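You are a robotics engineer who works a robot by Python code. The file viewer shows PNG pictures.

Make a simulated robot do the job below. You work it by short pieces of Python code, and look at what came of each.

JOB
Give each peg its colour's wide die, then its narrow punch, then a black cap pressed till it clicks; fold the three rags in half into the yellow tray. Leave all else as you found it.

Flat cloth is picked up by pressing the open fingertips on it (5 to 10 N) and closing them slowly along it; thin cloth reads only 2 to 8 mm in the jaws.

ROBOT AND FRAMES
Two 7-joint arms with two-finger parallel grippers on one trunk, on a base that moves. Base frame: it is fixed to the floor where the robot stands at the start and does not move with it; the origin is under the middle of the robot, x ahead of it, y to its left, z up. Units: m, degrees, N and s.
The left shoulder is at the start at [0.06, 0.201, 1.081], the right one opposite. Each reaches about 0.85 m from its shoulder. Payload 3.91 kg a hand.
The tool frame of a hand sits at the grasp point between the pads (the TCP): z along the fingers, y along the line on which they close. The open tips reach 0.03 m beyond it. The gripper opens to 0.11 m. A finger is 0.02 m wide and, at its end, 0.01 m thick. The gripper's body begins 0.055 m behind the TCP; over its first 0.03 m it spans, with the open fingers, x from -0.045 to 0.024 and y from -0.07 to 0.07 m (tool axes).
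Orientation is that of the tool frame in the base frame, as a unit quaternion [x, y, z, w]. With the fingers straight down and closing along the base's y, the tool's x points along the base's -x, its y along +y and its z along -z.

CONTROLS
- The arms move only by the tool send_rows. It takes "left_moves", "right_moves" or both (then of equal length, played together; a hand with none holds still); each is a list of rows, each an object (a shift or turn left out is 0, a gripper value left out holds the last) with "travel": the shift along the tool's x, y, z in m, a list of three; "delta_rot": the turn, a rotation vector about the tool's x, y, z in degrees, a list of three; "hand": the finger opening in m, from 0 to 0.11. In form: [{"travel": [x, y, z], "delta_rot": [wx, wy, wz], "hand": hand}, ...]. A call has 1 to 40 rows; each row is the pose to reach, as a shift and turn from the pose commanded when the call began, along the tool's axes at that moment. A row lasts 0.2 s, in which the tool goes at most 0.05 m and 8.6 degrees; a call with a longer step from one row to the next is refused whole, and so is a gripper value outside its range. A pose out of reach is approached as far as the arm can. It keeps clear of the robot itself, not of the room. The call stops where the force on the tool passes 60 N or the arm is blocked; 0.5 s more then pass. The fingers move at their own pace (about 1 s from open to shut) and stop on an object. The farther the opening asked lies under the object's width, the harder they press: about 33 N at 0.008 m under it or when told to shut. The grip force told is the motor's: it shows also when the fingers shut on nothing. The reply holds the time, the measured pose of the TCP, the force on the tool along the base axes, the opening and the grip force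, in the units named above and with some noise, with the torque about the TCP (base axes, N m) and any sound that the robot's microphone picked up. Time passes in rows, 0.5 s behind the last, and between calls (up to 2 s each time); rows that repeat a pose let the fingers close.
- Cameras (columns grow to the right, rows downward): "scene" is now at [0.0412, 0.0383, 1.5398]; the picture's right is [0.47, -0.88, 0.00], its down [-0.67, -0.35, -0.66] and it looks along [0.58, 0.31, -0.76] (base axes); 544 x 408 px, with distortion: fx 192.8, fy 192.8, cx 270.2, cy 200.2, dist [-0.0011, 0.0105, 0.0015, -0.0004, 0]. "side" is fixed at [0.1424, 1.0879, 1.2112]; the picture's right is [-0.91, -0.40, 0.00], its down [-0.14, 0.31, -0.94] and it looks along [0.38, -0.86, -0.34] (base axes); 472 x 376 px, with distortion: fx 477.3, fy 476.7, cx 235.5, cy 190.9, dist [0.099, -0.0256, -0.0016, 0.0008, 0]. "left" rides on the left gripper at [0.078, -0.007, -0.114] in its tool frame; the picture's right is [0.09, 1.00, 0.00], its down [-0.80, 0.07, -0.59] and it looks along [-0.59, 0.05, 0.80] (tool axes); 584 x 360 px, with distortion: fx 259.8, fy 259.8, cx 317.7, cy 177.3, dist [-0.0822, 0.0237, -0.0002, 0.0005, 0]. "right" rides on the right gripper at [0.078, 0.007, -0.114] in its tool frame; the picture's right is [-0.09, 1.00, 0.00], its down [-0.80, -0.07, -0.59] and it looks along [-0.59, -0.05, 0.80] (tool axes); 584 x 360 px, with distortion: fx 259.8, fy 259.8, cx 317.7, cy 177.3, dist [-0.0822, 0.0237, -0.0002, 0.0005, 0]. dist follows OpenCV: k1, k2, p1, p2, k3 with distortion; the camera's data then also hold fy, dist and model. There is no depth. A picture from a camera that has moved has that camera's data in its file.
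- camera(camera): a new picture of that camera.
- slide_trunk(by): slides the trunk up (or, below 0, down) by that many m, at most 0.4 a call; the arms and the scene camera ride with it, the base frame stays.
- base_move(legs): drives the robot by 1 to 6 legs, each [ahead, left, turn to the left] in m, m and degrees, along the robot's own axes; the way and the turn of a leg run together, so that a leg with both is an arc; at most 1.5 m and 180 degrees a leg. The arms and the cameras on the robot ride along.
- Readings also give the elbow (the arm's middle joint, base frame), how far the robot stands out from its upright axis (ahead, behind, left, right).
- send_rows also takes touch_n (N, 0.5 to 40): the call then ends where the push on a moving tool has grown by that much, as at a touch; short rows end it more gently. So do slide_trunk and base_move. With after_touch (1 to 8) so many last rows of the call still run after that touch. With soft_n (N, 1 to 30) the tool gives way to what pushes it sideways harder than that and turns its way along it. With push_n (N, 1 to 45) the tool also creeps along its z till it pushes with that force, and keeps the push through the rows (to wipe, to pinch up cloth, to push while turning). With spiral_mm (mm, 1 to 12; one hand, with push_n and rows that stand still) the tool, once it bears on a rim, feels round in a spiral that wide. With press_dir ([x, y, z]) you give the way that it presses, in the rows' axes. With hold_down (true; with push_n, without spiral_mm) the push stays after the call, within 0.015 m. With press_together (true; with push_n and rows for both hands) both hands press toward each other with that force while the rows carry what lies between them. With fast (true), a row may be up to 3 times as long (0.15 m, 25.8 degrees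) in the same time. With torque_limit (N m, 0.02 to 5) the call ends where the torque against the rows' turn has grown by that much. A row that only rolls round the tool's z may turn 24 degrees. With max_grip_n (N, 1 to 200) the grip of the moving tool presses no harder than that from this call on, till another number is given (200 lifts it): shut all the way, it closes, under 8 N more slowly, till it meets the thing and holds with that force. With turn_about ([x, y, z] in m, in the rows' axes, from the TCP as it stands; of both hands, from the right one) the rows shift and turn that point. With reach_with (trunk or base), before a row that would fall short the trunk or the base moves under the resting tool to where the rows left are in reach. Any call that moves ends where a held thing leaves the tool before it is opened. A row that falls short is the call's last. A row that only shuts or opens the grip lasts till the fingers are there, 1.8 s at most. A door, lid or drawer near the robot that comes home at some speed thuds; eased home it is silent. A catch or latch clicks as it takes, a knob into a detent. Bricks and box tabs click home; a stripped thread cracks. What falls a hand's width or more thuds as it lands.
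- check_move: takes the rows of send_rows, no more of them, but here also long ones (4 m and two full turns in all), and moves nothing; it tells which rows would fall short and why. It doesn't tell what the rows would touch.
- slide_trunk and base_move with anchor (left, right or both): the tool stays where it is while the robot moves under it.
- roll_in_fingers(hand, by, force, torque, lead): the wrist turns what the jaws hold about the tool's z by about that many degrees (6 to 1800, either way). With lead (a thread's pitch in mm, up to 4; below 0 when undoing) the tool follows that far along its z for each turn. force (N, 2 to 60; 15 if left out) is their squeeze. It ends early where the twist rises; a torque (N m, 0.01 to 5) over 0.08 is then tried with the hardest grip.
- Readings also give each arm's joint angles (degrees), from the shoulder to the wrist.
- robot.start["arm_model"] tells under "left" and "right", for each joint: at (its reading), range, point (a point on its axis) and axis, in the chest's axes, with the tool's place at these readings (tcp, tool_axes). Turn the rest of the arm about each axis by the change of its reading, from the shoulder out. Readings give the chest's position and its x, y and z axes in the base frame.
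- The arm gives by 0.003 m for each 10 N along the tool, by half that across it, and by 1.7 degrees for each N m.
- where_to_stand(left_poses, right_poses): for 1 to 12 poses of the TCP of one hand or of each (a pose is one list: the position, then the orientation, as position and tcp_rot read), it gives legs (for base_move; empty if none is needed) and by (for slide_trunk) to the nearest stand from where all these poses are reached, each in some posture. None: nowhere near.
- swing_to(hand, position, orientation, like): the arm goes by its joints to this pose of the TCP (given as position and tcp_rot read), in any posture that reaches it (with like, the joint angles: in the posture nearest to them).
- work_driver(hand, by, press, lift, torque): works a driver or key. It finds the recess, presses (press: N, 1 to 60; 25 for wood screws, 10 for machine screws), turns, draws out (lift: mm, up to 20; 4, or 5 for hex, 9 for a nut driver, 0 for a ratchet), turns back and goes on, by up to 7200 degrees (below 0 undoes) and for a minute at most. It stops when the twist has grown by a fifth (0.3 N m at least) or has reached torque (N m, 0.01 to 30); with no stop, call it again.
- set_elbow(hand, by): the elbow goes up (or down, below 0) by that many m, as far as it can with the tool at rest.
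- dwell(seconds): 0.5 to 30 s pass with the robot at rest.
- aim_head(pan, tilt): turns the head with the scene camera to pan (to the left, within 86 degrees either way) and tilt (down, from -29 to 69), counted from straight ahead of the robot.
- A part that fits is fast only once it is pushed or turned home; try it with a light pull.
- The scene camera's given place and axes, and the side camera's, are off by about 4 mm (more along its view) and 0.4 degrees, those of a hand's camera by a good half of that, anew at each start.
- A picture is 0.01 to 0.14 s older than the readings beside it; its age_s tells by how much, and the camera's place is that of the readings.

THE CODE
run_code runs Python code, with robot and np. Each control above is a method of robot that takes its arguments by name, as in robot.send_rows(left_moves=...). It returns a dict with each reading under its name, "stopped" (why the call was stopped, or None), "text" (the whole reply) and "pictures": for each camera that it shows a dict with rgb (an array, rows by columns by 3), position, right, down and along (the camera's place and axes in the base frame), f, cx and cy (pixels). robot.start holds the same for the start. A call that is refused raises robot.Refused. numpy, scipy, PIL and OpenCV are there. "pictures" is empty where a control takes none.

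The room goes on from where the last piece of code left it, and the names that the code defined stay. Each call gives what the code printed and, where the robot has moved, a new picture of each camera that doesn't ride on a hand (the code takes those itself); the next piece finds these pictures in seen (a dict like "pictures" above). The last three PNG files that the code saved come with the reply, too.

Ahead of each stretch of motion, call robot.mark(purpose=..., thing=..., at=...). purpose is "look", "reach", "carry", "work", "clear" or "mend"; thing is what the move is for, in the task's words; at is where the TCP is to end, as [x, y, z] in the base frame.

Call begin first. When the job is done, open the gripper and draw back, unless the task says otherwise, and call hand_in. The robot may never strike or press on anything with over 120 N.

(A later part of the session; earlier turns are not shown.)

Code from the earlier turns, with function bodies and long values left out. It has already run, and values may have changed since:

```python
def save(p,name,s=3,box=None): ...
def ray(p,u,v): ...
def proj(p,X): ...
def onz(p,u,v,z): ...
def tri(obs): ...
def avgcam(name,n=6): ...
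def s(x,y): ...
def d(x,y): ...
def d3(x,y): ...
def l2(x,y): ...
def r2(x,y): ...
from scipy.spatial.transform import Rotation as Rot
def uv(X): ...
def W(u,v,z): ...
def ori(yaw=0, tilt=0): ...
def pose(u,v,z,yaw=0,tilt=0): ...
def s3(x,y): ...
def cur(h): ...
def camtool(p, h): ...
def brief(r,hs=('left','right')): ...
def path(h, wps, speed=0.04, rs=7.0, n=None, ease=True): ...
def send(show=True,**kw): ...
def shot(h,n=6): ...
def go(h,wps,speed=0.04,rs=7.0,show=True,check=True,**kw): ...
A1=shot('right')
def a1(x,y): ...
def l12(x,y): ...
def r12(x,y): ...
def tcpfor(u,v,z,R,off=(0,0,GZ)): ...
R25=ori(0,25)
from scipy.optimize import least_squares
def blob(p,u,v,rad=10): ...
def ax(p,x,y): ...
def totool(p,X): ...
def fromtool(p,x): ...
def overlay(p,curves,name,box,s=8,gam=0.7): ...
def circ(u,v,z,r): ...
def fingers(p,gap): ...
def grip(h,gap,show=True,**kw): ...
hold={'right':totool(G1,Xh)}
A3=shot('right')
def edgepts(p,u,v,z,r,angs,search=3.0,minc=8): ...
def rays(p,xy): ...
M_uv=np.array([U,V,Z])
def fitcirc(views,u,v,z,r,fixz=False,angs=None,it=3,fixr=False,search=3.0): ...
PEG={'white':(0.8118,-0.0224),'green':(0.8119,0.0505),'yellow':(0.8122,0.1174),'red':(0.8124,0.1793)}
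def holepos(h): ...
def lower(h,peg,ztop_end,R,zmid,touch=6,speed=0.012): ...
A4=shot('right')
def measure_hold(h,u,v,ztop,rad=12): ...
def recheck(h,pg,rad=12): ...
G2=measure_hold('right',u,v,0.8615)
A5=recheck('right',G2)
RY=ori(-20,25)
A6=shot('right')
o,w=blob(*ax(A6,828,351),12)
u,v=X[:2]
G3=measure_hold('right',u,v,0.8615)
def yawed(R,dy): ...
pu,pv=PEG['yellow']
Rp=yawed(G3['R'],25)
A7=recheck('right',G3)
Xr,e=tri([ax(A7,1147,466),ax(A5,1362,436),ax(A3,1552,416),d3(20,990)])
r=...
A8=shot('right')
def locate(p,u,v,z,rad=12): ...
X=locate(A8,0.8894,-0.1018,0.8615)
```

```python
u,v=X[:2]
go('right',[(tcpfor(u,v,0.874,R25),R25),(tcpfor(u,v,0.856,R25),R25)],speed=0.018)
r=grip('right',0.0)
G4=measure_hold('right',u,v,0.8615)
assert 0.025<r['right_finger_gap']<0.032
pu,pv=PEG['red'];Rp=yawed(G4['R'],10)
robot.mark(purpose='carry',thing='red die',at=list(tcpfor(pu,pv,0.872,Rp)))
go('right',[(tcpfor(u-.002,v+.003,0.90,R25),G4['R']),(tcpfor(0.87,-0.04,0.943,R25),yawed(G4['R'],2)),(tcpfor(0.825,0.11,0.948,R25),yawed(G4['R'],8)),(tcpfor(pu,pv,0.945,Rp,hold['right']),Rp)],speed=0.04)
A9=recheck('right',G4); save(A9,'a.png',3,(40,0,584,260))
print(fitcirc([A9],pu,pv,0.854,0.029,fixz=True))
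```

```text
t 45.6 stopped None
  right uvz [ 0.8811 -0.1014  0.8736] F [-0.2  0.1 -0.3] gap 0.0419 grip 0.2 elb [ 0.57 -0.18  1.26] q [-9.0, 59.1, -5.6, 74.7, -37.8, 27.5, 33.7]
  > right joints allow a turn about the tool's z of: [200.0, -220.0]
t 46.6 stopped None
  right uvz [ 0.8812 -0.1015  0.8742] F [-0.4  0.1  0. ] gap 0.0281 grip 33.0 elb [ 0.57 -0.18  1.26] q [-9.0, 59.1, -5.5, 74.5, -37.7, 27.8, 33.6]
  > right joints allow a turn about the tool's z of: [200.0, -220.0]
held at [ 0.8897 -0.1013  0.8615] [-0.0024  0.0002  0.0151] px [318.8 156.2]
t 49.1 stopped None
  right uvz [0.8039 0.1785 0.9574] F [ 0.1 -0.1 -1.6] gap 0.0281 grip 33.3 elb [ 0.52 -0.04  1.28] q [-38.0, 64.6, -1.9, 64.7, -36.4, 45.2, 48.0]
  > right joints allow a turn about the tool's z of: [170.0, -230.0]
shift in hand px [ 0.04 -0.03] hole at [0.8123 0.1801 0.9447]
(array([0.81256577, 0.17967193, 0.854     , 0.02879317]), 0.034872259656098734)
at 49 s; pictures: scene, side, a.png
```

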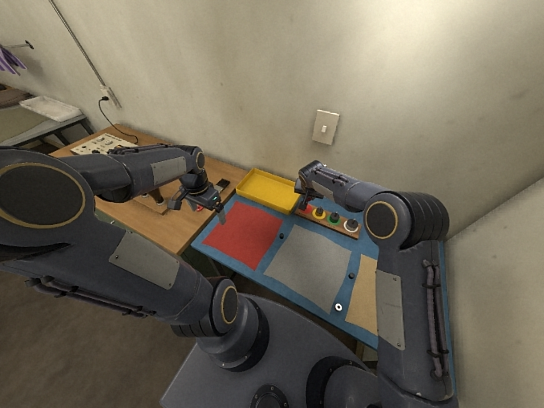

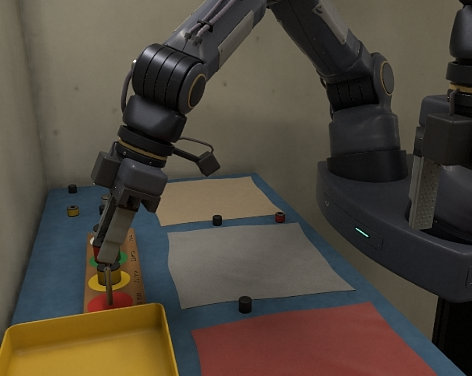

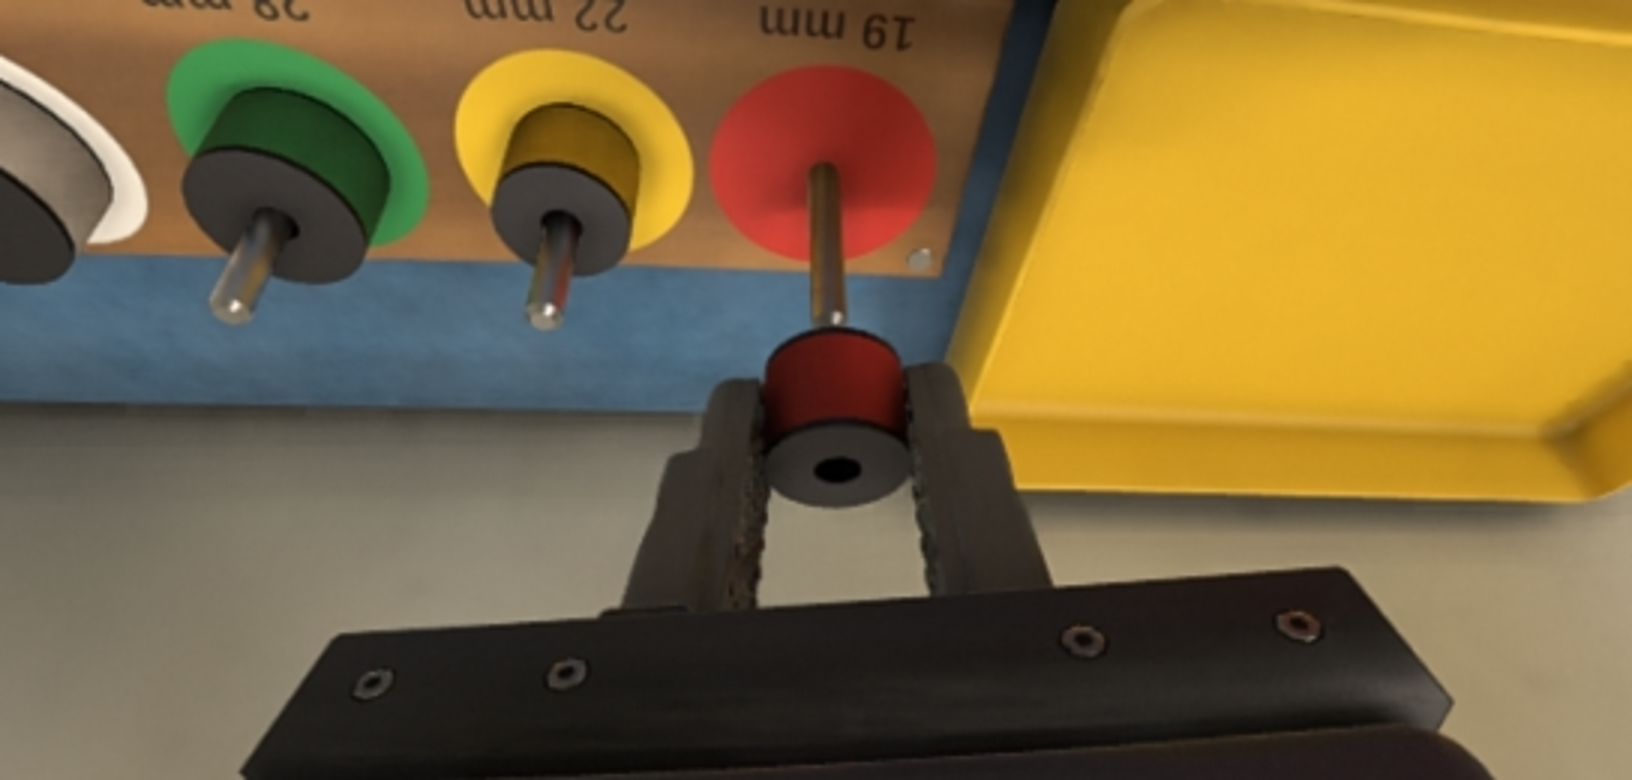

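```python
r=lower('right','red',0.854+0.0232-0.0015,Rp,0.935)
assert holepos('right')[2]<0.879
robot.mark(purpose='clear',thing='red die',at=list(tcpfor(0.81,0.16,0.94,R25)))
grip('right',0.038,show=False)
RW=ori(-10,25)
robot.mark(purpose='reach',thing='white punch',at=list(tcpfor(0.804,-0.242,0.855,RW)))
r=go('right',[(tcpfor(0.812,0.1795,0.907,Rp),Rp),(tcpfor(0.808,0.16,0.942,Rp),Rp),(tcpfor(0.80,-0.06,0.94,R25),R25,0.052),(tcpfor(0.80,-0.20,0.915,RW),RW,0.052),(tcpfor(0.801,-0.242,0.888,RW),RW,0.052)],speed=0.043)
print(r['stands out'])
A10=shot('right'); save(A10,'a.png',3,(40,0,584,260))
X=locate(A10,0.804,-0.242,0.8535)
```

```text
t 52.1 stopped None
  right uvz [0.8049 0.1783 0.8902] F [0.8 0.1 1. ] gap 0.0281 grip 33.6 elb [ 0.53 -0.02  1.25] q [-37.5, 70.9, -4.7, 65.9, -37.8, 37.3, 51.5]
  > right joints allow a turn about the tool's z of: [170.0, -230.0]
hole top at [0.8134 0.1799 0.8775]
t 56.2 stopped None
  right uvz [ 0.7899 -0.242   0.9048] F [-0.3  0.3 -0.1] gap 0.0521 grip 0.1 elb [ 0.5  -0.25  1.32] q [-0.2, 40.1, -10.8, 97.6, -41.1, 18.7, 35.8]
  > right joints allow a turn about the tool's z of: [220.0, -230.0]
[0.6, 0.29, 0.47, 0.35]
found at [ 0.8038 -0.2423  0.8535] off [-0.0002 -0.0003] hole px 13.7
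at 56 s; pictures: scene, side, a.png
```

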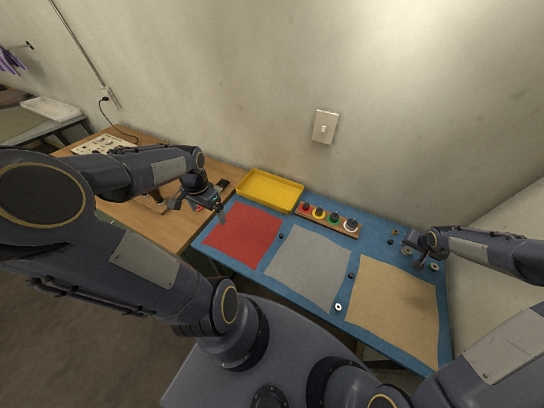

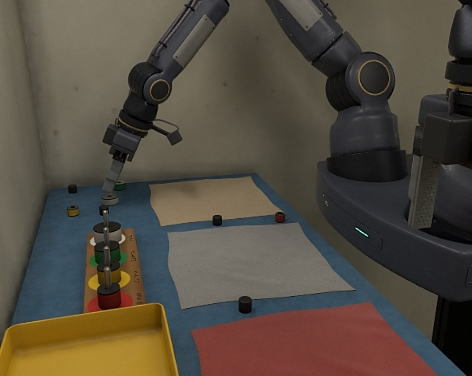

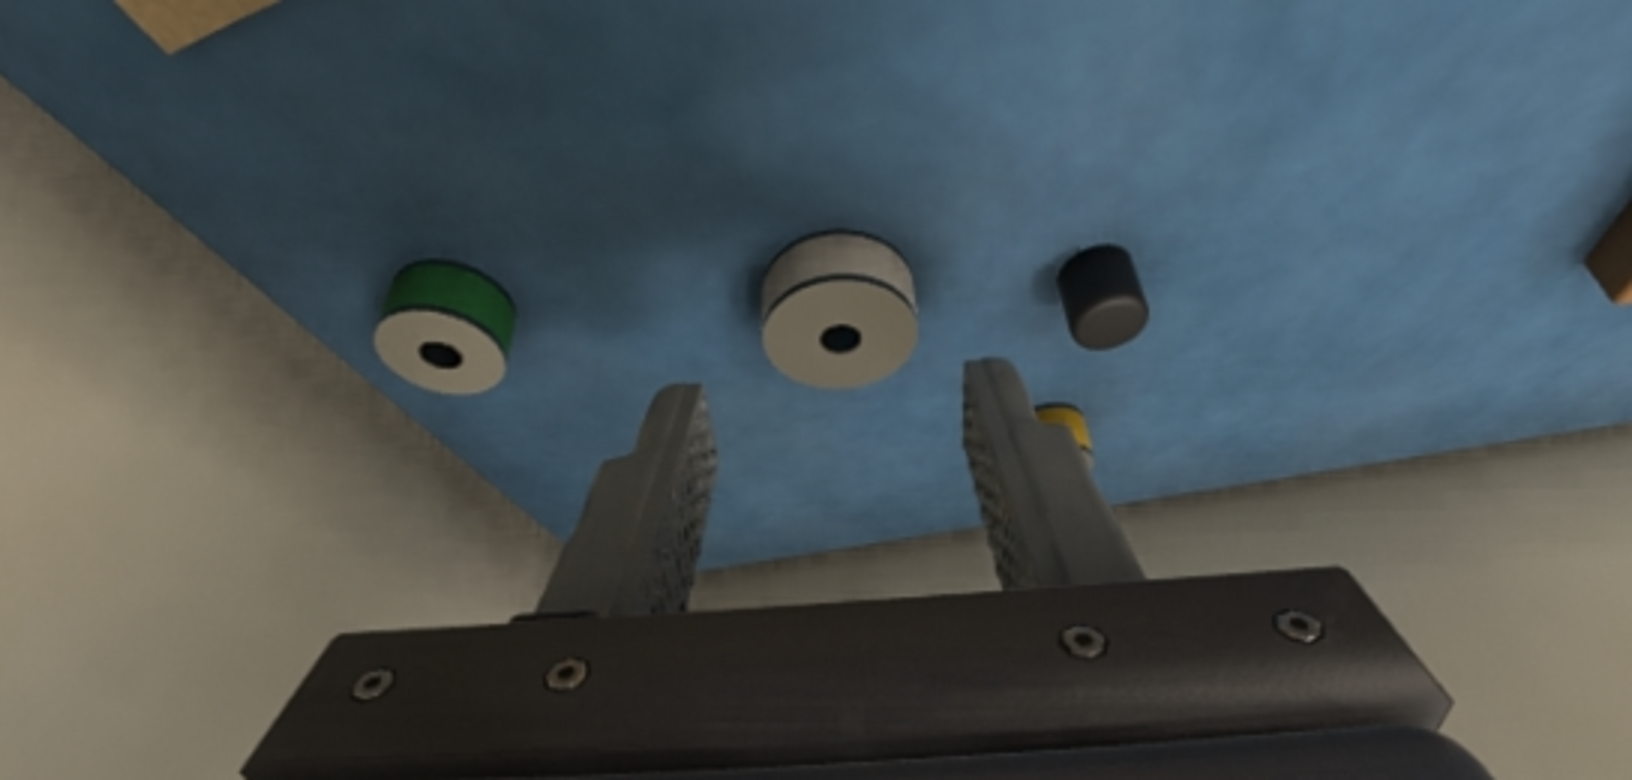

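```python
u,v=X[:2]
go('right',[(tcpfor(u,v,0.87,RW),RW),(tcpfor(u,v,0.8548,RW),RW)],speed=0.018)
r=grip('right',0.0)
G5=measure_hold('right',u,v,0.8535)
assert 0.032<r['right_finger_gap']<0.037
pu,pv=PEG['white'];Rp=yawed(G5['R'],10)
robot.mark(purpose='carry',thing='white punch',at=list(tcpfor(pu,pv,0.894,Rp)))
go('right',[(tcpfor(u,v+.008,0.892,RW),G5['R']),(tcpfor(0.808,-0.11,0.935,RW),yawed(G5['R'],6)),(tcpfor(pu,pv,0.936,Rp,hold['right']),Rp)],speed=0.04)
A11=recheck('right',G5); save(A11,'a.png',3,(40,0,584,260))
```

```text
t 57.1 stopped None
  right uvz [ 0.796  -0.24    0.8725] F [-0.3  0.1 -0.1] gap 0.0521 grip 0.1 elb [ 0.52 -0.24  1.31] q [-0.9, 45.2, -13.5, 96.2, -41.8, 14.6, 37.9]
  > right joints allow a turn about the tool's z of: [230.0, -230.0]
t 58.2 stopped None
  right uvz [ 0.7954 -0.2405  0.8728] F [-0.5  0.4 -0.3] gap 0.0343 grip 33.2 elb [ 0.52 -0.24  1.31] q [-1.2, 45.2, -13.8, 96.3, -42.1, 14.5, 37.8]
  > right joints allow a turn about the tool's z of: [230.0, -230.0]
held at [ 0.8038 -0.2419  0.8535] [0.0004 0.0002 0.0211] px [318.4 147.1]
t 60.4 stopped None
  right uvz [ 0.8038 -0.0223  0.9557] F [-0.2 -0.2 -1.3] gap 0.0343 grip 32.8 elb [ 0.5  -0.15  1.34] q [-24.8, 46.6, -7.9, 89.8, -40.7, 31.8, 48.4]
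  > right joints allow a turn about the tool's z of: [200.0, -240.0]
shift in hand px [-0.01 -0.03] hole at [ 0.8124 -0.0221  0.9364]
at 60 s; pictures: scene, side, a.png
```

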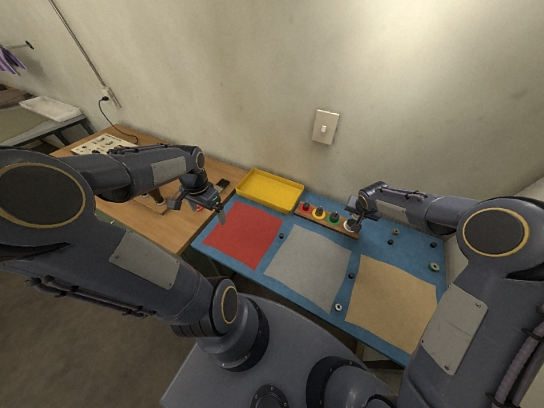

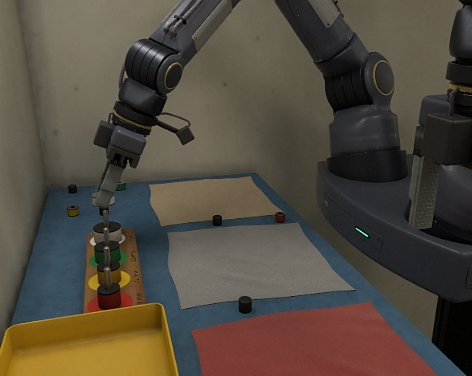

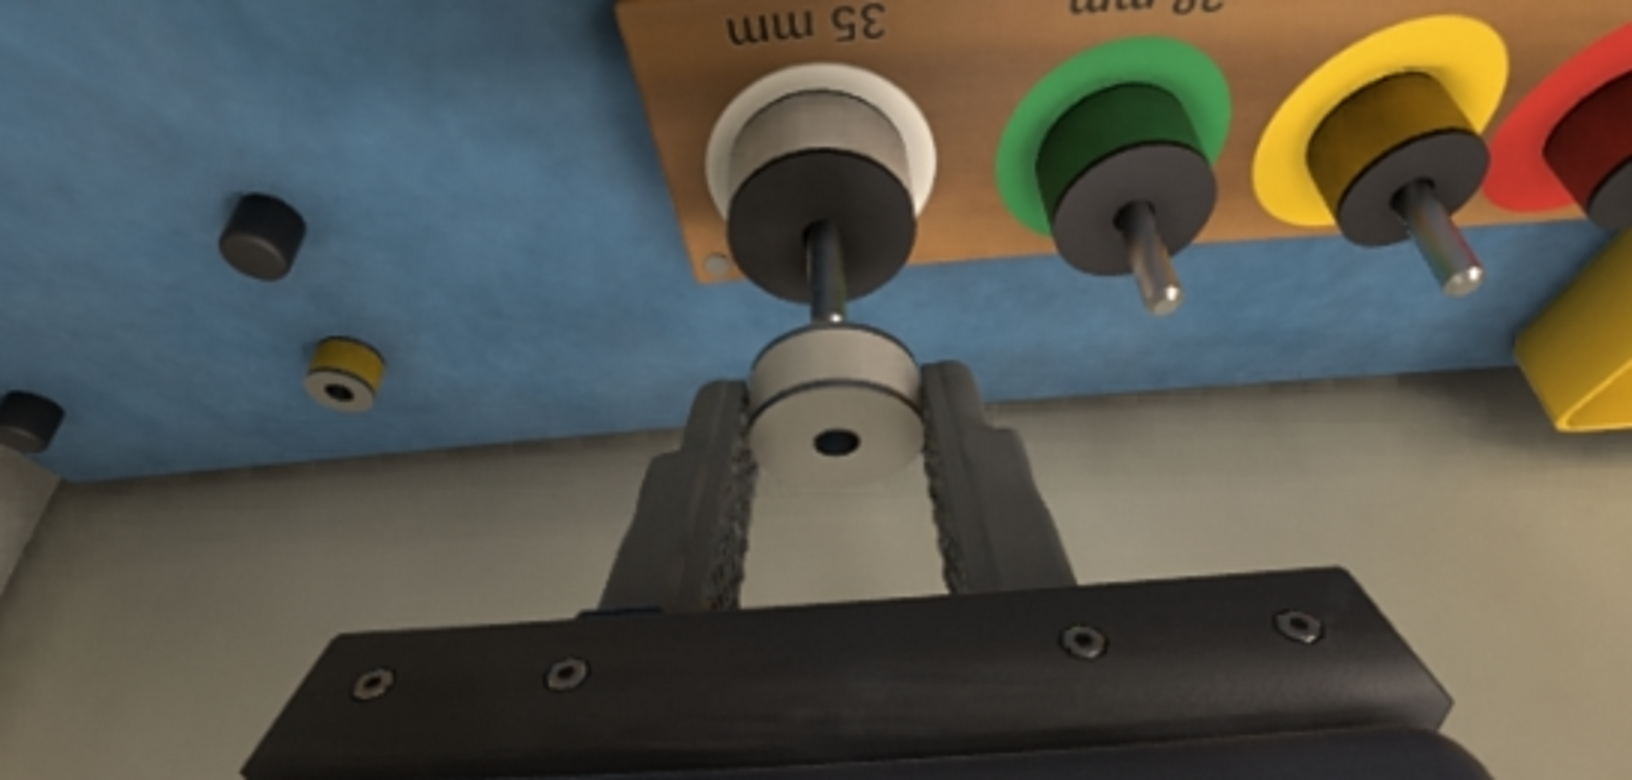

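```python
r=lower('right','white',0.8927-0.0015,Rp,0.928)
obs=[ax(A3,60,475),ax(A3,2,585),ax(A4,215,537),ax(A4,160,660),ax(A6,609,445),ax(A6,606,485),ax(A11,58,487),ax(A11,2,595),ax(A1,310,570),ax(A1,285,660),d3(100,300),d3(135,540)]
A=[];b=[]
for o in obs:
    oo,dd=ray(*o);oo=uv(oo);dd=uv(dd);n=np.array([-dd[1],dd[0]])/np.hypot(*dd[:2]);A.append(n);b.append(n@oo[:2])
c=np.linalg.lstsq(np.array(A),np.array(b),rcond=None)[0];print('corner',c,(np.array(A)@c-b).round(4))
def body_pts(R,G):
    t=tcpfor(*G,R);P=[]
    for x,y,z0,z1 in [((-.026,.026),.072,-.055,-.115),((-.045,0),.045,-.055,-.115),((-.045,.045),.045,-.115,-.24),((.05,.105),.025,-.09,-.16)]:
        P+=[[a,s*y,z] for a in x for s in(-1,1) for z in(z0,z1)]
    P+=[[a,s*.033,z] for a in(-.01,.01) for s in(-1,1) for z in (.03,)]
    return np.array([uv(t+R.apply(p)) for p in P])
for G in [(0.7805,-0.330,0.855),(0.882,-0.333,0.855)]:
  for yw,tl in [(-45,25),(-55,25),(-60,25),(-45,30),(-45,35),(-50,35)]:
    B=body_pts(ori(yw,tl),G);print(G,yw,tl,'umax',B[:,0].max().round(3),'vmin',B[:,1].min().round(3),'zmin body',B[:-4,2].min().round(3))
```

```text
t 63.2 stopped stopped in row 5 (right hand): the force on the tool changed by as much as was asked; the commanded pose now lies on the row's line, as far along as the tool got
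  right uvz [ 0.8027 -0.022   0.9128] F [ 0.  -0.4 -0.6] gap 0.0343 grip 33.0 elb [ 0.52 -0.13  1.32] q [-25.4, 51.5, -11.1, 90.7, -42.6, 26.1, 51.7]
  > right joints allow a turn about the tool's z of: [200.0, -240.0]
  > stopped in row 5 (right hand): the force on the tool changed by as much as was asked; the commanded pose now lies on the row's line, as far along as the tool got
hole top at [ 0.8112 -0.0219  0.8935]
corner [ 0.9426355  -0.39123851] [ 0.0006  0.0009  0.0003  0.0029 -0.0001 -0.0008 -0.0001  0.0001 -0.001
 -0.002   0.0001 -0.0012]
(0.7805, -0.33, 0.855) -45 25 umax 0.826 vmin -0.375 zmin body 0.91
(0.7805, -0.33, 0.855) -55 25 umax 0.835 vmin -0.365 zmin body 0.91
(0.7805, -0.33, 0.855) -60 25 umax 0.839 vmin -0.36 zmin body 0.91
(0.7805, -0.33, 0.855) -45 30 umax 0.821 vmin -0.37 zmin body 0.898
(0.7805, -0.33, 0.855) -45 35 umax 0.816 vmin -0.366 zmin body 0.885
(0.7805, -0.33, 0.855) -50 35 umax 0.822 vmin -0.362 zmin body 0.885
(0.882, -0.333, 0.855) -45 25 umax 0.927 vmin -0.378 zmin body 0.91
(0.882, -0.333, 0.855) -55 25 umax 0.936 vmin -0.368 zmin body 0.91
(0.882, -0.333, 0.855) -60 25 umax 0.94 vmin -0.363 zmin body 0.91
(0.882, -0.333, 0.855) -45 30 umax 0.922 vmin -0.373 zmin body 0.898
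(0.882, -0.333, 0.855) -45 35 umax 0.918 vmin -0.369 zmin body 0.885
(0.882, -0.333, 0.855) -50 35 umax 0.923 vmin -0.365 zmin body 0.885
at 63 s; pictures: scene, side
```

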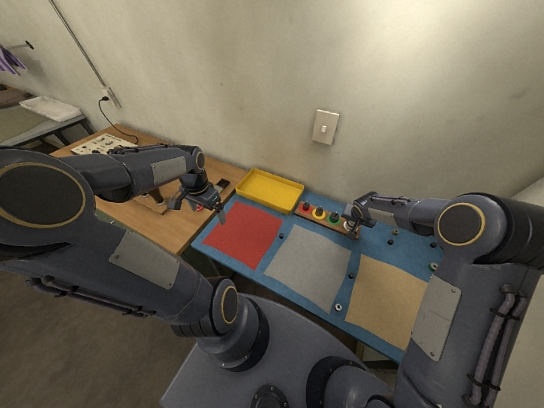

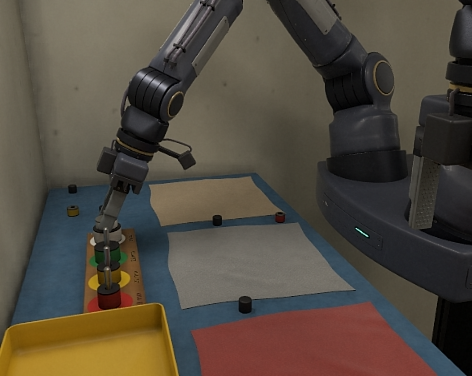

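```python
robot.mark(purpose='clear',thing='white punch',at=list(tcpfor(0.808,-0.04,0.938,R25)))
grip('right',0.046,show=False)
RG=ori(-48,25)
robot.mark(purpose='reach',thing='green punch',at=list(tcpfor(0.7805,-0.330,0.855,RG)))
r=go('right',[(tcpfor(0.811,-0.022,0.918,Rp),Rp),(tcpfor(0.806,-0.05,0.938,R25),ori(-5,25)),(tcpfor(0.785,-0.23,0.92,ori(-35,25)),ori(-35,25)),(tcpfor(0.778,-0.326,0.888,RG),RG)],speed=0.04)
print(r['stands out'])
A12=shot('right'); save(A12,'a.png',3,(40,0,584,260))
X=locate(A12,0.7805,-0.330,0.8535)
```

```text
t 66.7 stopped None
  right uvz [ 0.7731 -0.3203  0.9059] F [-0.4  0.7  0.2] gap 0.0462 grip 0.0 elb [ 0.51 -0.22  1.32] q [-8.5, 43.3, -27.8, 93.8, -36.9, 26.0, 66.8]
  > right joints allow a turn about the tool's z of: [180.0, -260.0]
[0.6, 0.29, 0.47, 0.4]
found at [ 0.7802 -0.3307  0.8535] off [-0.0003 -0.0007] hole px 14.0
at 67 s; pictures: scene, side, a.png
```

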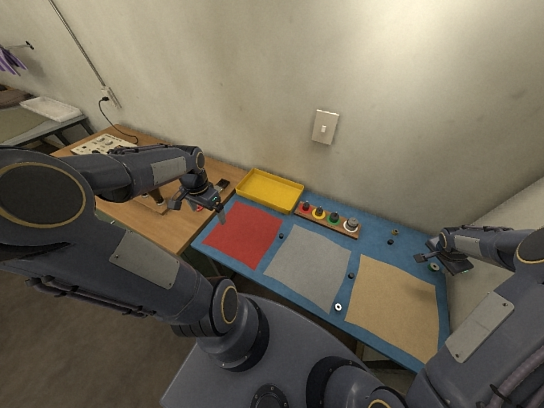

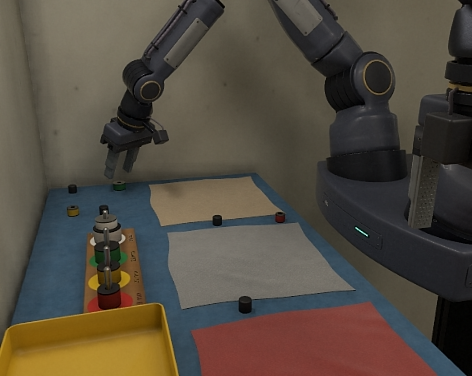

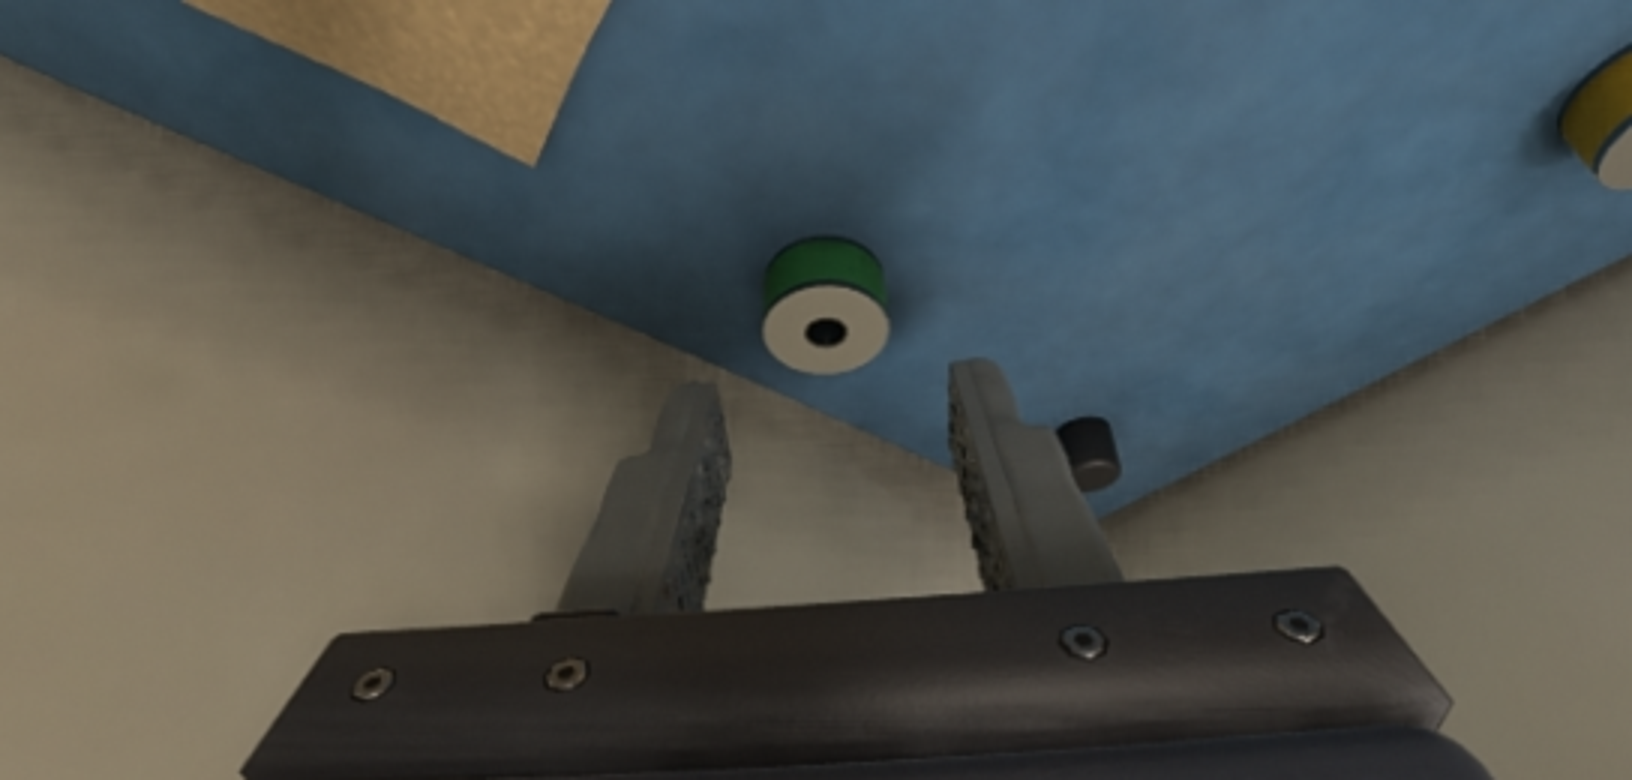

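```python
u,v=X[:2]
go('right',[(tcpfor(u,v,0.87,RG),RG),(tcpfor(u,v,0.8548,RG),RG)],speed=0.018)
r=grip('right',0.0)
G6=measure_hold('right',u,v,0.8535)
assert 0.025<r['right_finger_gap']<0.031
pu,pv=PEG['green'];Rp=yawed(G6['R'],48)
robot.mark(purpose='carry',thing='green punch',at=list(tcpfor(pu,pv,0.894,Rp)))
go('right',[(tcpfor(u,v+.015,0.89,RG),G6['R']),(tcpfor(0.795,-0.18,0.935,ori(-28,25)),yawed(G6['R'],20)),(tcpfor(0.808,-0.02,0.942,ori(-6,25)),yawed(G6['R'],42)),(tcpfor(pu,pv,0.936,Rp,hold['right']),Rp)],speed=0.04)
A13=recheck('right',G6); save(A13,'a.png',3,(40,0,584,260))
```

```text
t 67.7 stopped None
  right uvz [ 0.7742 -0.3239  0.8734] F [-0.4  0.1  0.2] gap 0.0462 grip 0.1 elb [ 0.53 -0.21  1.31] q [-7.2, 47.8, -29.1, 93.5, -37.2, 21.1, 68.5]
  > right joints allow a turn about the tool's z of: [180.0, -260.0]
t 68.9 stopped None
  right uvz [ 0.774  -0.3244  0.8739] F [ 0.8 -1.1  1.9] gap 0.0267 grip 33.0 elb [ 0.53 -0.21  1.31] q [-7.3, 47.8, -29.2, 93.5, -37.2, 21.2, 68.5]
  > right joints allow a turn about the tool's z of: [180.0, -260.0]
held at [ 0.7798 -0.3308  0.8535] [ 0.0009 -0.0001  0.0221] px [318.3 145.5]
t 72.2 stopped None
  right uvz [0.8055 0.0508 0.9566] F [-0.2 -0.2 -0.7] gap 0.0267 grip 33.4 elb [ 0.51 -0.1   1.32] q [-31.9, 52.8, -7.9, 82.4, -38.3, 36.4, 52.8]
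  > right joints allow a turn about the tool's z of: [180.0, -240.0]
shift in hand px [ 0.01 -0.03] hole at [0.8141 0.0509 0.9362]
at 72 s; pictures: scene, side, a.png
```

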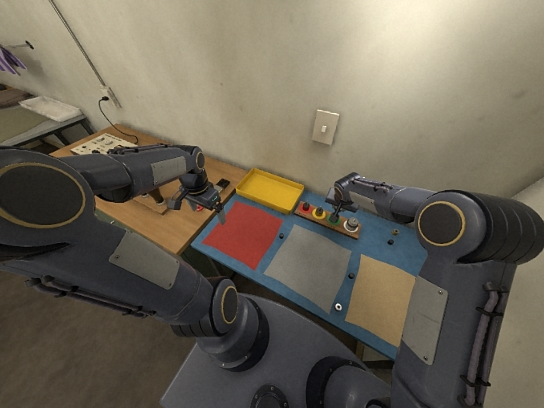

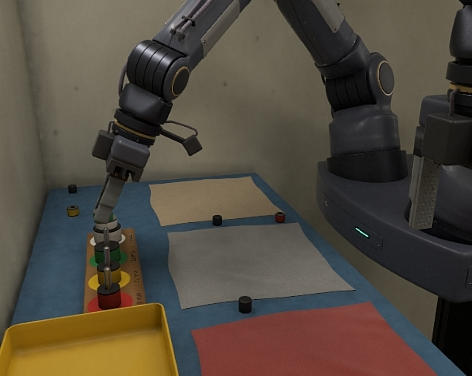

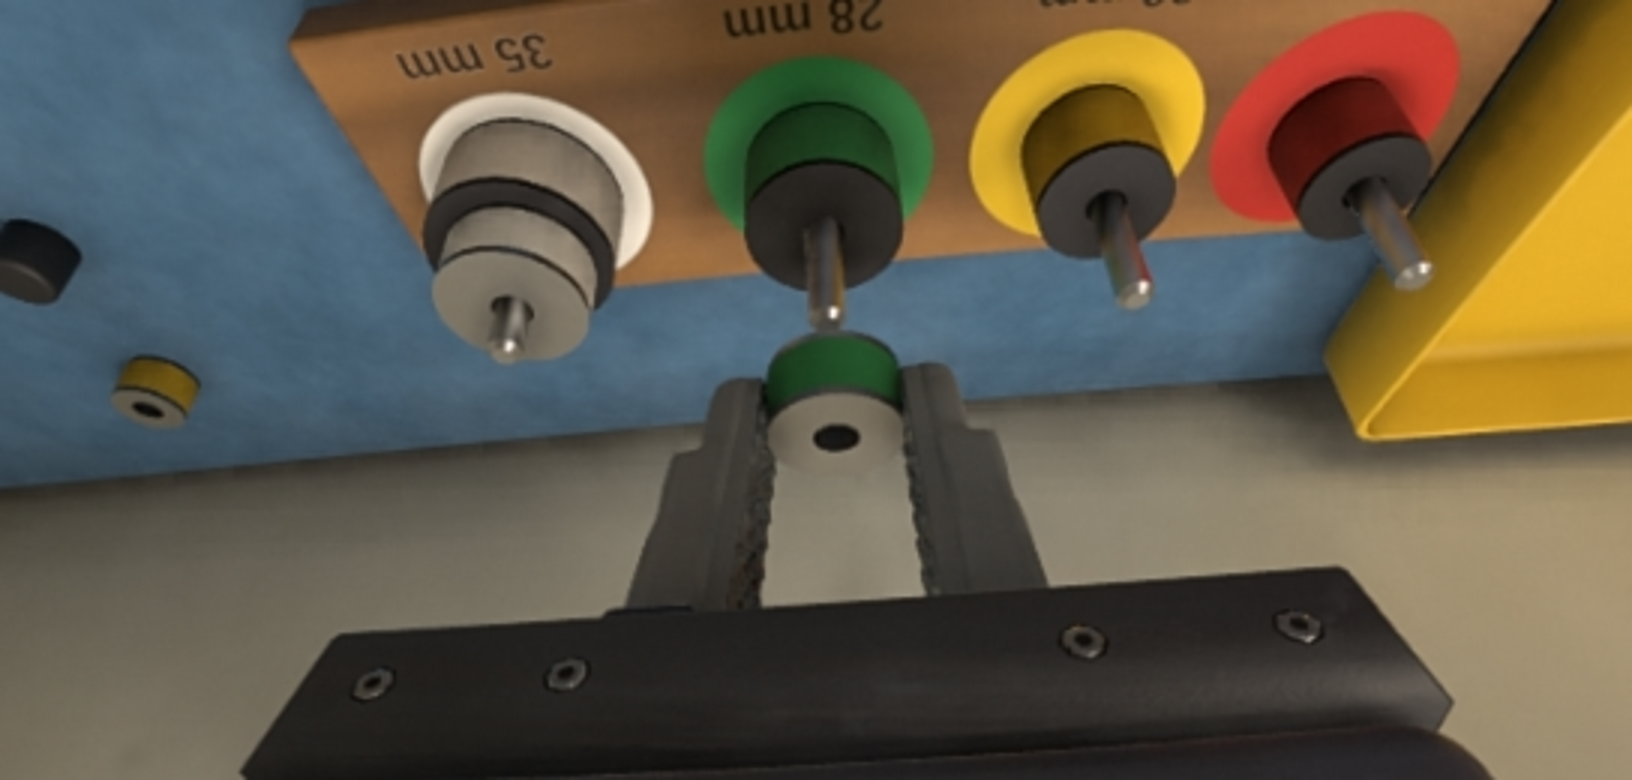

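```python
r=lower('right','green',0.8927-0.001,Rp,0.928)
assert holepos('right')[2]<0.895
robot.mark(purpose='clear',thing='green punch',at=list(tcpfor(0.815,0.03,0.94,R25)))
grip('right',0.039,show=False)
robot.mark(purpose='reach',thing='yellow punch',at=list(tcpfor(0.8757,-0.1957,0.855,R25)))
r=go('right',[(tcpfor(0.812,0.0506,0.92,Rp),Rp),(tcpfor(0.818,0.025,0.941,R25),R25),(tcpfor(0.85,-0.10,0.932,R25),R25),(tcpfor(0.873,-0.1957,0.888,R25),R25)],speed=0.04)
A14=shot('right'); save(A14,'a.png',3,(40,0,584,260))
X=locate(A14,0.8757,-0.1957,0.8535,rad=11)
```

```text
t 74.4 stopped None
  right uvz [0.8036 0.0498 0.9139] F [-0.2 -0.6  2.7] gap 0.0267 grip 33.2 elb [ 0.52 -0.09  1.3 ] q [-31.9, 57.2, -10.2, 83.5, -39.7, 31.1, 55.4]
  > right joints allow a turn about the tool's z of: [190.0, -240.0]
hole top at [0.8122 0.0498 0.8935]
t 78.1 stopped None
  right uvz [ 0.864  -0.1963  0.9067] F [-0.1  0.1 -0.3] gap 0.0389 grip 0.2 elb [ 0.53 -0.25  1.28] q [2.5, 49.2, -0.8, 80.4, -36.3, 27.8, 21.7]
  > right joints allow a turn about the tool's z of: [220.0, -210.0]
found at [ 0.8757 -0.1955  0.8535] off [-0.      0.0002] hole px 13.8
at 78 s; pictures: scene, side, a.png
```

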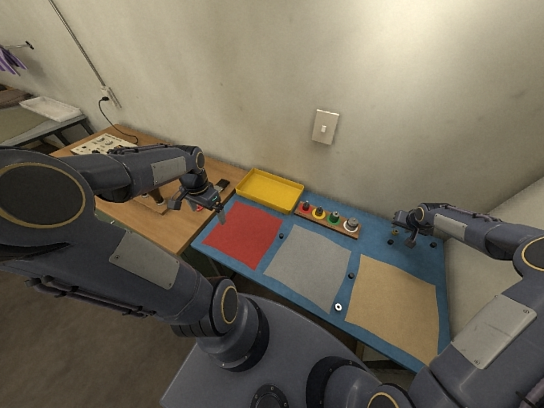

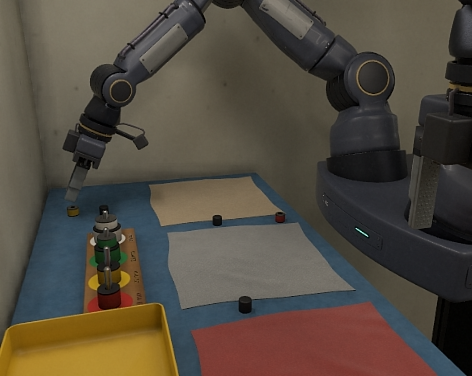

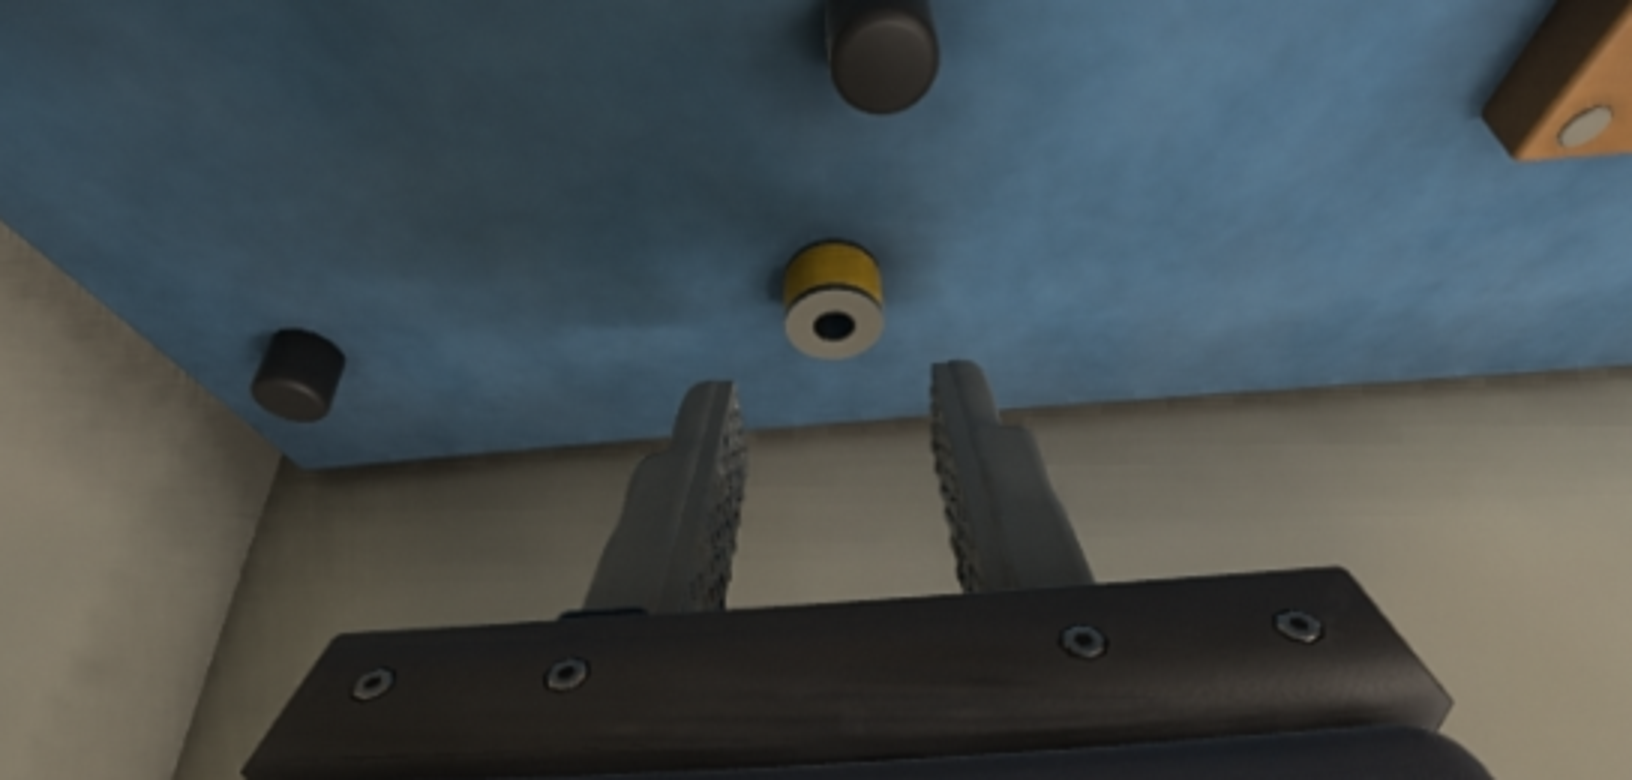

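```python
u,v=X[:2]
go('right',[(tcpfor(u,v,0.87,R25),R25),(tcpfor(u,v,0.8548,R25),R25)],speed=0.018)
r=grip('right',0.0)
G7=measure_hold('right',u,v,0.8535,rad=13)
assert 0.018<r['right_finger_gap']<0.025
pu,pv=PEG['yellow'];Rp=yawed(G7['R'],5)
robot.mark(purpose='carry',thing='yellow punch',at=list(tcpfor(pu,pv,0.894,Rp)))
go('right',[(tcpfor(u-.002,v+.01,0.892,R25),G7['R']),(tcpfor(0.855,-0.09,0.937,R25),yawed(G7['R'],2)),(tcpfor(0.82,0.05,0.942,R25),yawed(G7['R'],4)),(tcpfor(pu,pv,0.936,Rp,hold['right']),Rp)],speed=0.04)
A15=recheck('right',G7,13); save(A15,'a.png',3,(40,0,584,260))
```

```text
t 79.1 stopped None
  right uvz [ 0.8676 -0.1952  0.8732] F [-0.3 -0.2 -0.4] gap 0.0389 grip 0.0 elb [ 0.55 -0.25  1.27] q [3.0, 53.3, -2.1, 79.3, -37.0, 24.3, 22.2]
  > right joints allow a turn about the tool's z of: [220.0, -210.0]
t 79.8 stopped None
  right uvz [ 0.8675 -0.1953  0.8722] F [-0.2  0.  -0.2] gap 0.0208 grip 33.3 elb [ 0.55 -0.25  1.26] q [3.0, 53.4, -2.1, 79.2, -37.0, 24.4, 22.1]
  > right joints allow a turn about the tool's z of: [220.0, -210.0]
held at [ 0.876  -0.1949  0.8535] [0.0002 0.0004 0.0205] px [318.5 147.7]
t 83.2 stopped None
  right uvz [0.8035 0.1165 0.9541] F [ 0.  -0.1 -0.7] gap 0.0208 grip 32.9 elb [ 0.52 -0.07  1.3 ] q [-35.1, 58.5, -4.8, 74.7, -37.3, 40.2, 50.9]
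  > right joints allow a turn about the tool's z of: [180.0, -240.0]
shift in hand px [-0.04 -0.02] hole at [0.8118 0.1177 0.9354]
at 83 s; pictures: scene, side, a.png
```

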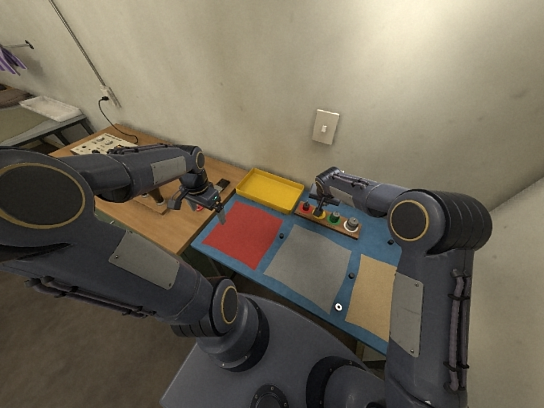

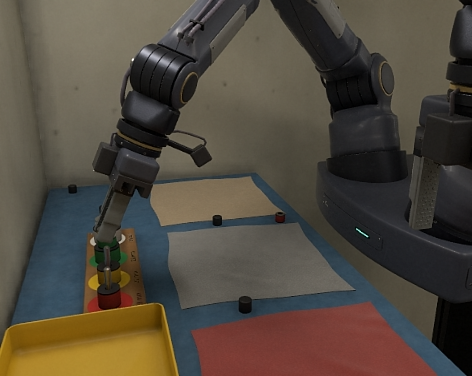

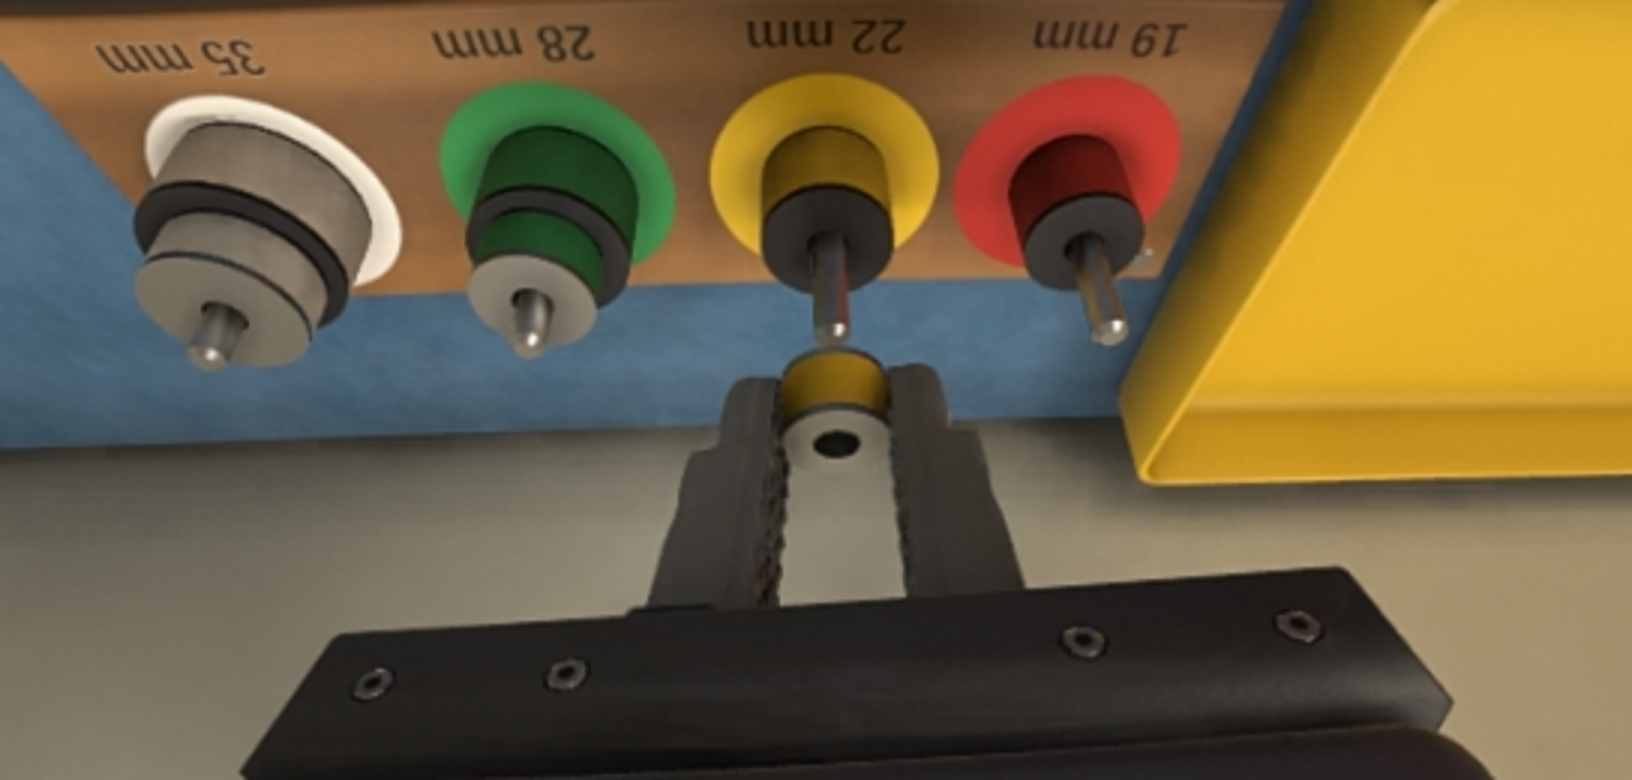

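```python
r=lower('right','yellow',0.8927-0.0005,Rp,0.928)
assert holepos('right')[2]<0.895
def fitcyl(views,u,v,zb,zt,r,search=3.0,fix=(),use=('bot','top','side'),verbose=False):
    # silhouette fit: near bottom arc, far top arc, two sides
    x=np.array([u,v,zb,zt,r]);x0=x.copy()
    for k in range(3):
        D=[]
        for p in views:
            o=M_uv@p['position'];a0=np.arctan2(o[1]-x[1],o[0]-x[0]);se=search if k==0 else 1.5
            if 'bot' in use:
                e=edgepts(p,x[0],x[1],x[2],x[4],a0+np.linspace(-1.2,1.2,25),se,3)
                if len(e): D.append(('b',o,rays(p,e)@M_uv.T))
            if 'top' in use:
                e=edgepts(p,x[0],x[1],x[3],x[4],a0+np.pi+np.linspace(-1.4,1.4,29),se,3)
                if len(e): D.append(('t',o,rays(p,e)@M_uv.T))
            if 'side' in use:
                e=[edgepts(p,x[0],x[1],zz,x[4],a0+np.array([-1.5,1.5]),se,3) for zz in np.linspace(x[2]+.001,x[3]-.001,8)]
                e=[q for q in e if len(q)]
                if e: D.append(('s',o,rays(p,np.vstack(e))@M_uv.T))
        def res(y):
            out=[]
            for kd,o,dd in D:
                if kd=='s':
                    n=np.stack([-dd[:,1],dd[:,0]],1);n/=np.linalg.norm(n,axis=1)[:,None];out.append(np.abs(n@(y[:2]-o[:2]))-y[4])
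                else:
                    zz=y[2] if kd=='b' else y[3];X=o+dd*((zz-o[2])/dd[:,2])[:,None];out.append(np.hypot(X[:,0]-y[0],X[:,1]-y[1])-y[4])
            return np.r_[np.concatenate(out)*1000,[(y[i]-x0[i])*1e6 for i in fix]]
        so=least_squares(res,x,loss='cauchy',f_scale=0.25,x_scale=0.001);x=so.x
    return x,round(float(np.median(np.abs(so.fun))),2)
Xc,e=tri([ax(A14,885,62),ax(A10,1108,322),ax(A4,581,316),ax(A11,256,253)]);print(uv(Xc).round(4),e)
Xf,e=tri([ax(A14,290,398),ax(A6,628,367),ax(A12,1096,473),ax(A4,212,499)]);print(uv(Xf).round(4),e)
cm,e=fitcyl([A14,A10,A4,A11,A3],*uv(Xc)[:2],0.838,0.854,0.009);print(cm.round(4),e)
cf,e=fitcyl([A14,A6,A4,A12],*uv(Xf)[:2],0.838,0.854,0.009);print(cf.round(4),e)
for p in (A14,A10,A4): print(fitcyl([p],*cm,fix=(2,3,4))[0].round(4))
q=proj(A10,W(*cm[:3]))[0].astype(int)
overlay(A10,[(circ(cm[0],cm[1],cm[2],cm[4]),(255,0,0)),(circ(cm[0],cm[1],cm[3],cm[4]),(255,0,0))],'a.png',(q[0]-40,q[1]-30,q[0]+40,q[1]+40),10)
```

```text
t 85.3 stopped None
  right uvz [0.8043 0.1165 0.9121] F [-0.5 -0.1  2.3] gap 0.0208 grip 33.1 elb [ 0.52 -0.05  1.29] q [-35.5, 62.8, -7.5, 75.8, -39.0, 34.5, 54.0]
  > right joints allow a turn about the tool's z of: [180.0, -240.0]
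hole top at [0.8129 0.1176 0.8934]
[ 0.8173 -0.1824  0.852 ] [0.0001, 0.0004, 0.0003, 0.0005]
[ 0.8831 -0.3335  0.8515] [0.0006, 0.0008, 0.0011, 0.0013]
[ 0.817  -0.1825  0.8373  0.8534  0.0087] 0.1
[ 0.8826 -0.3332  0.8372  0.8535  0.0086] 0.14
[ 0.817  -0.1824  0.8373  0.8534  0.0087]
[ 0.8169 -0.1826  0.8373  0.8534  0.0087]
[ 0.817  -0.1822  0.8373  0.8534  0.0087]
at 85 s; pictures: scene, side, a.png
```

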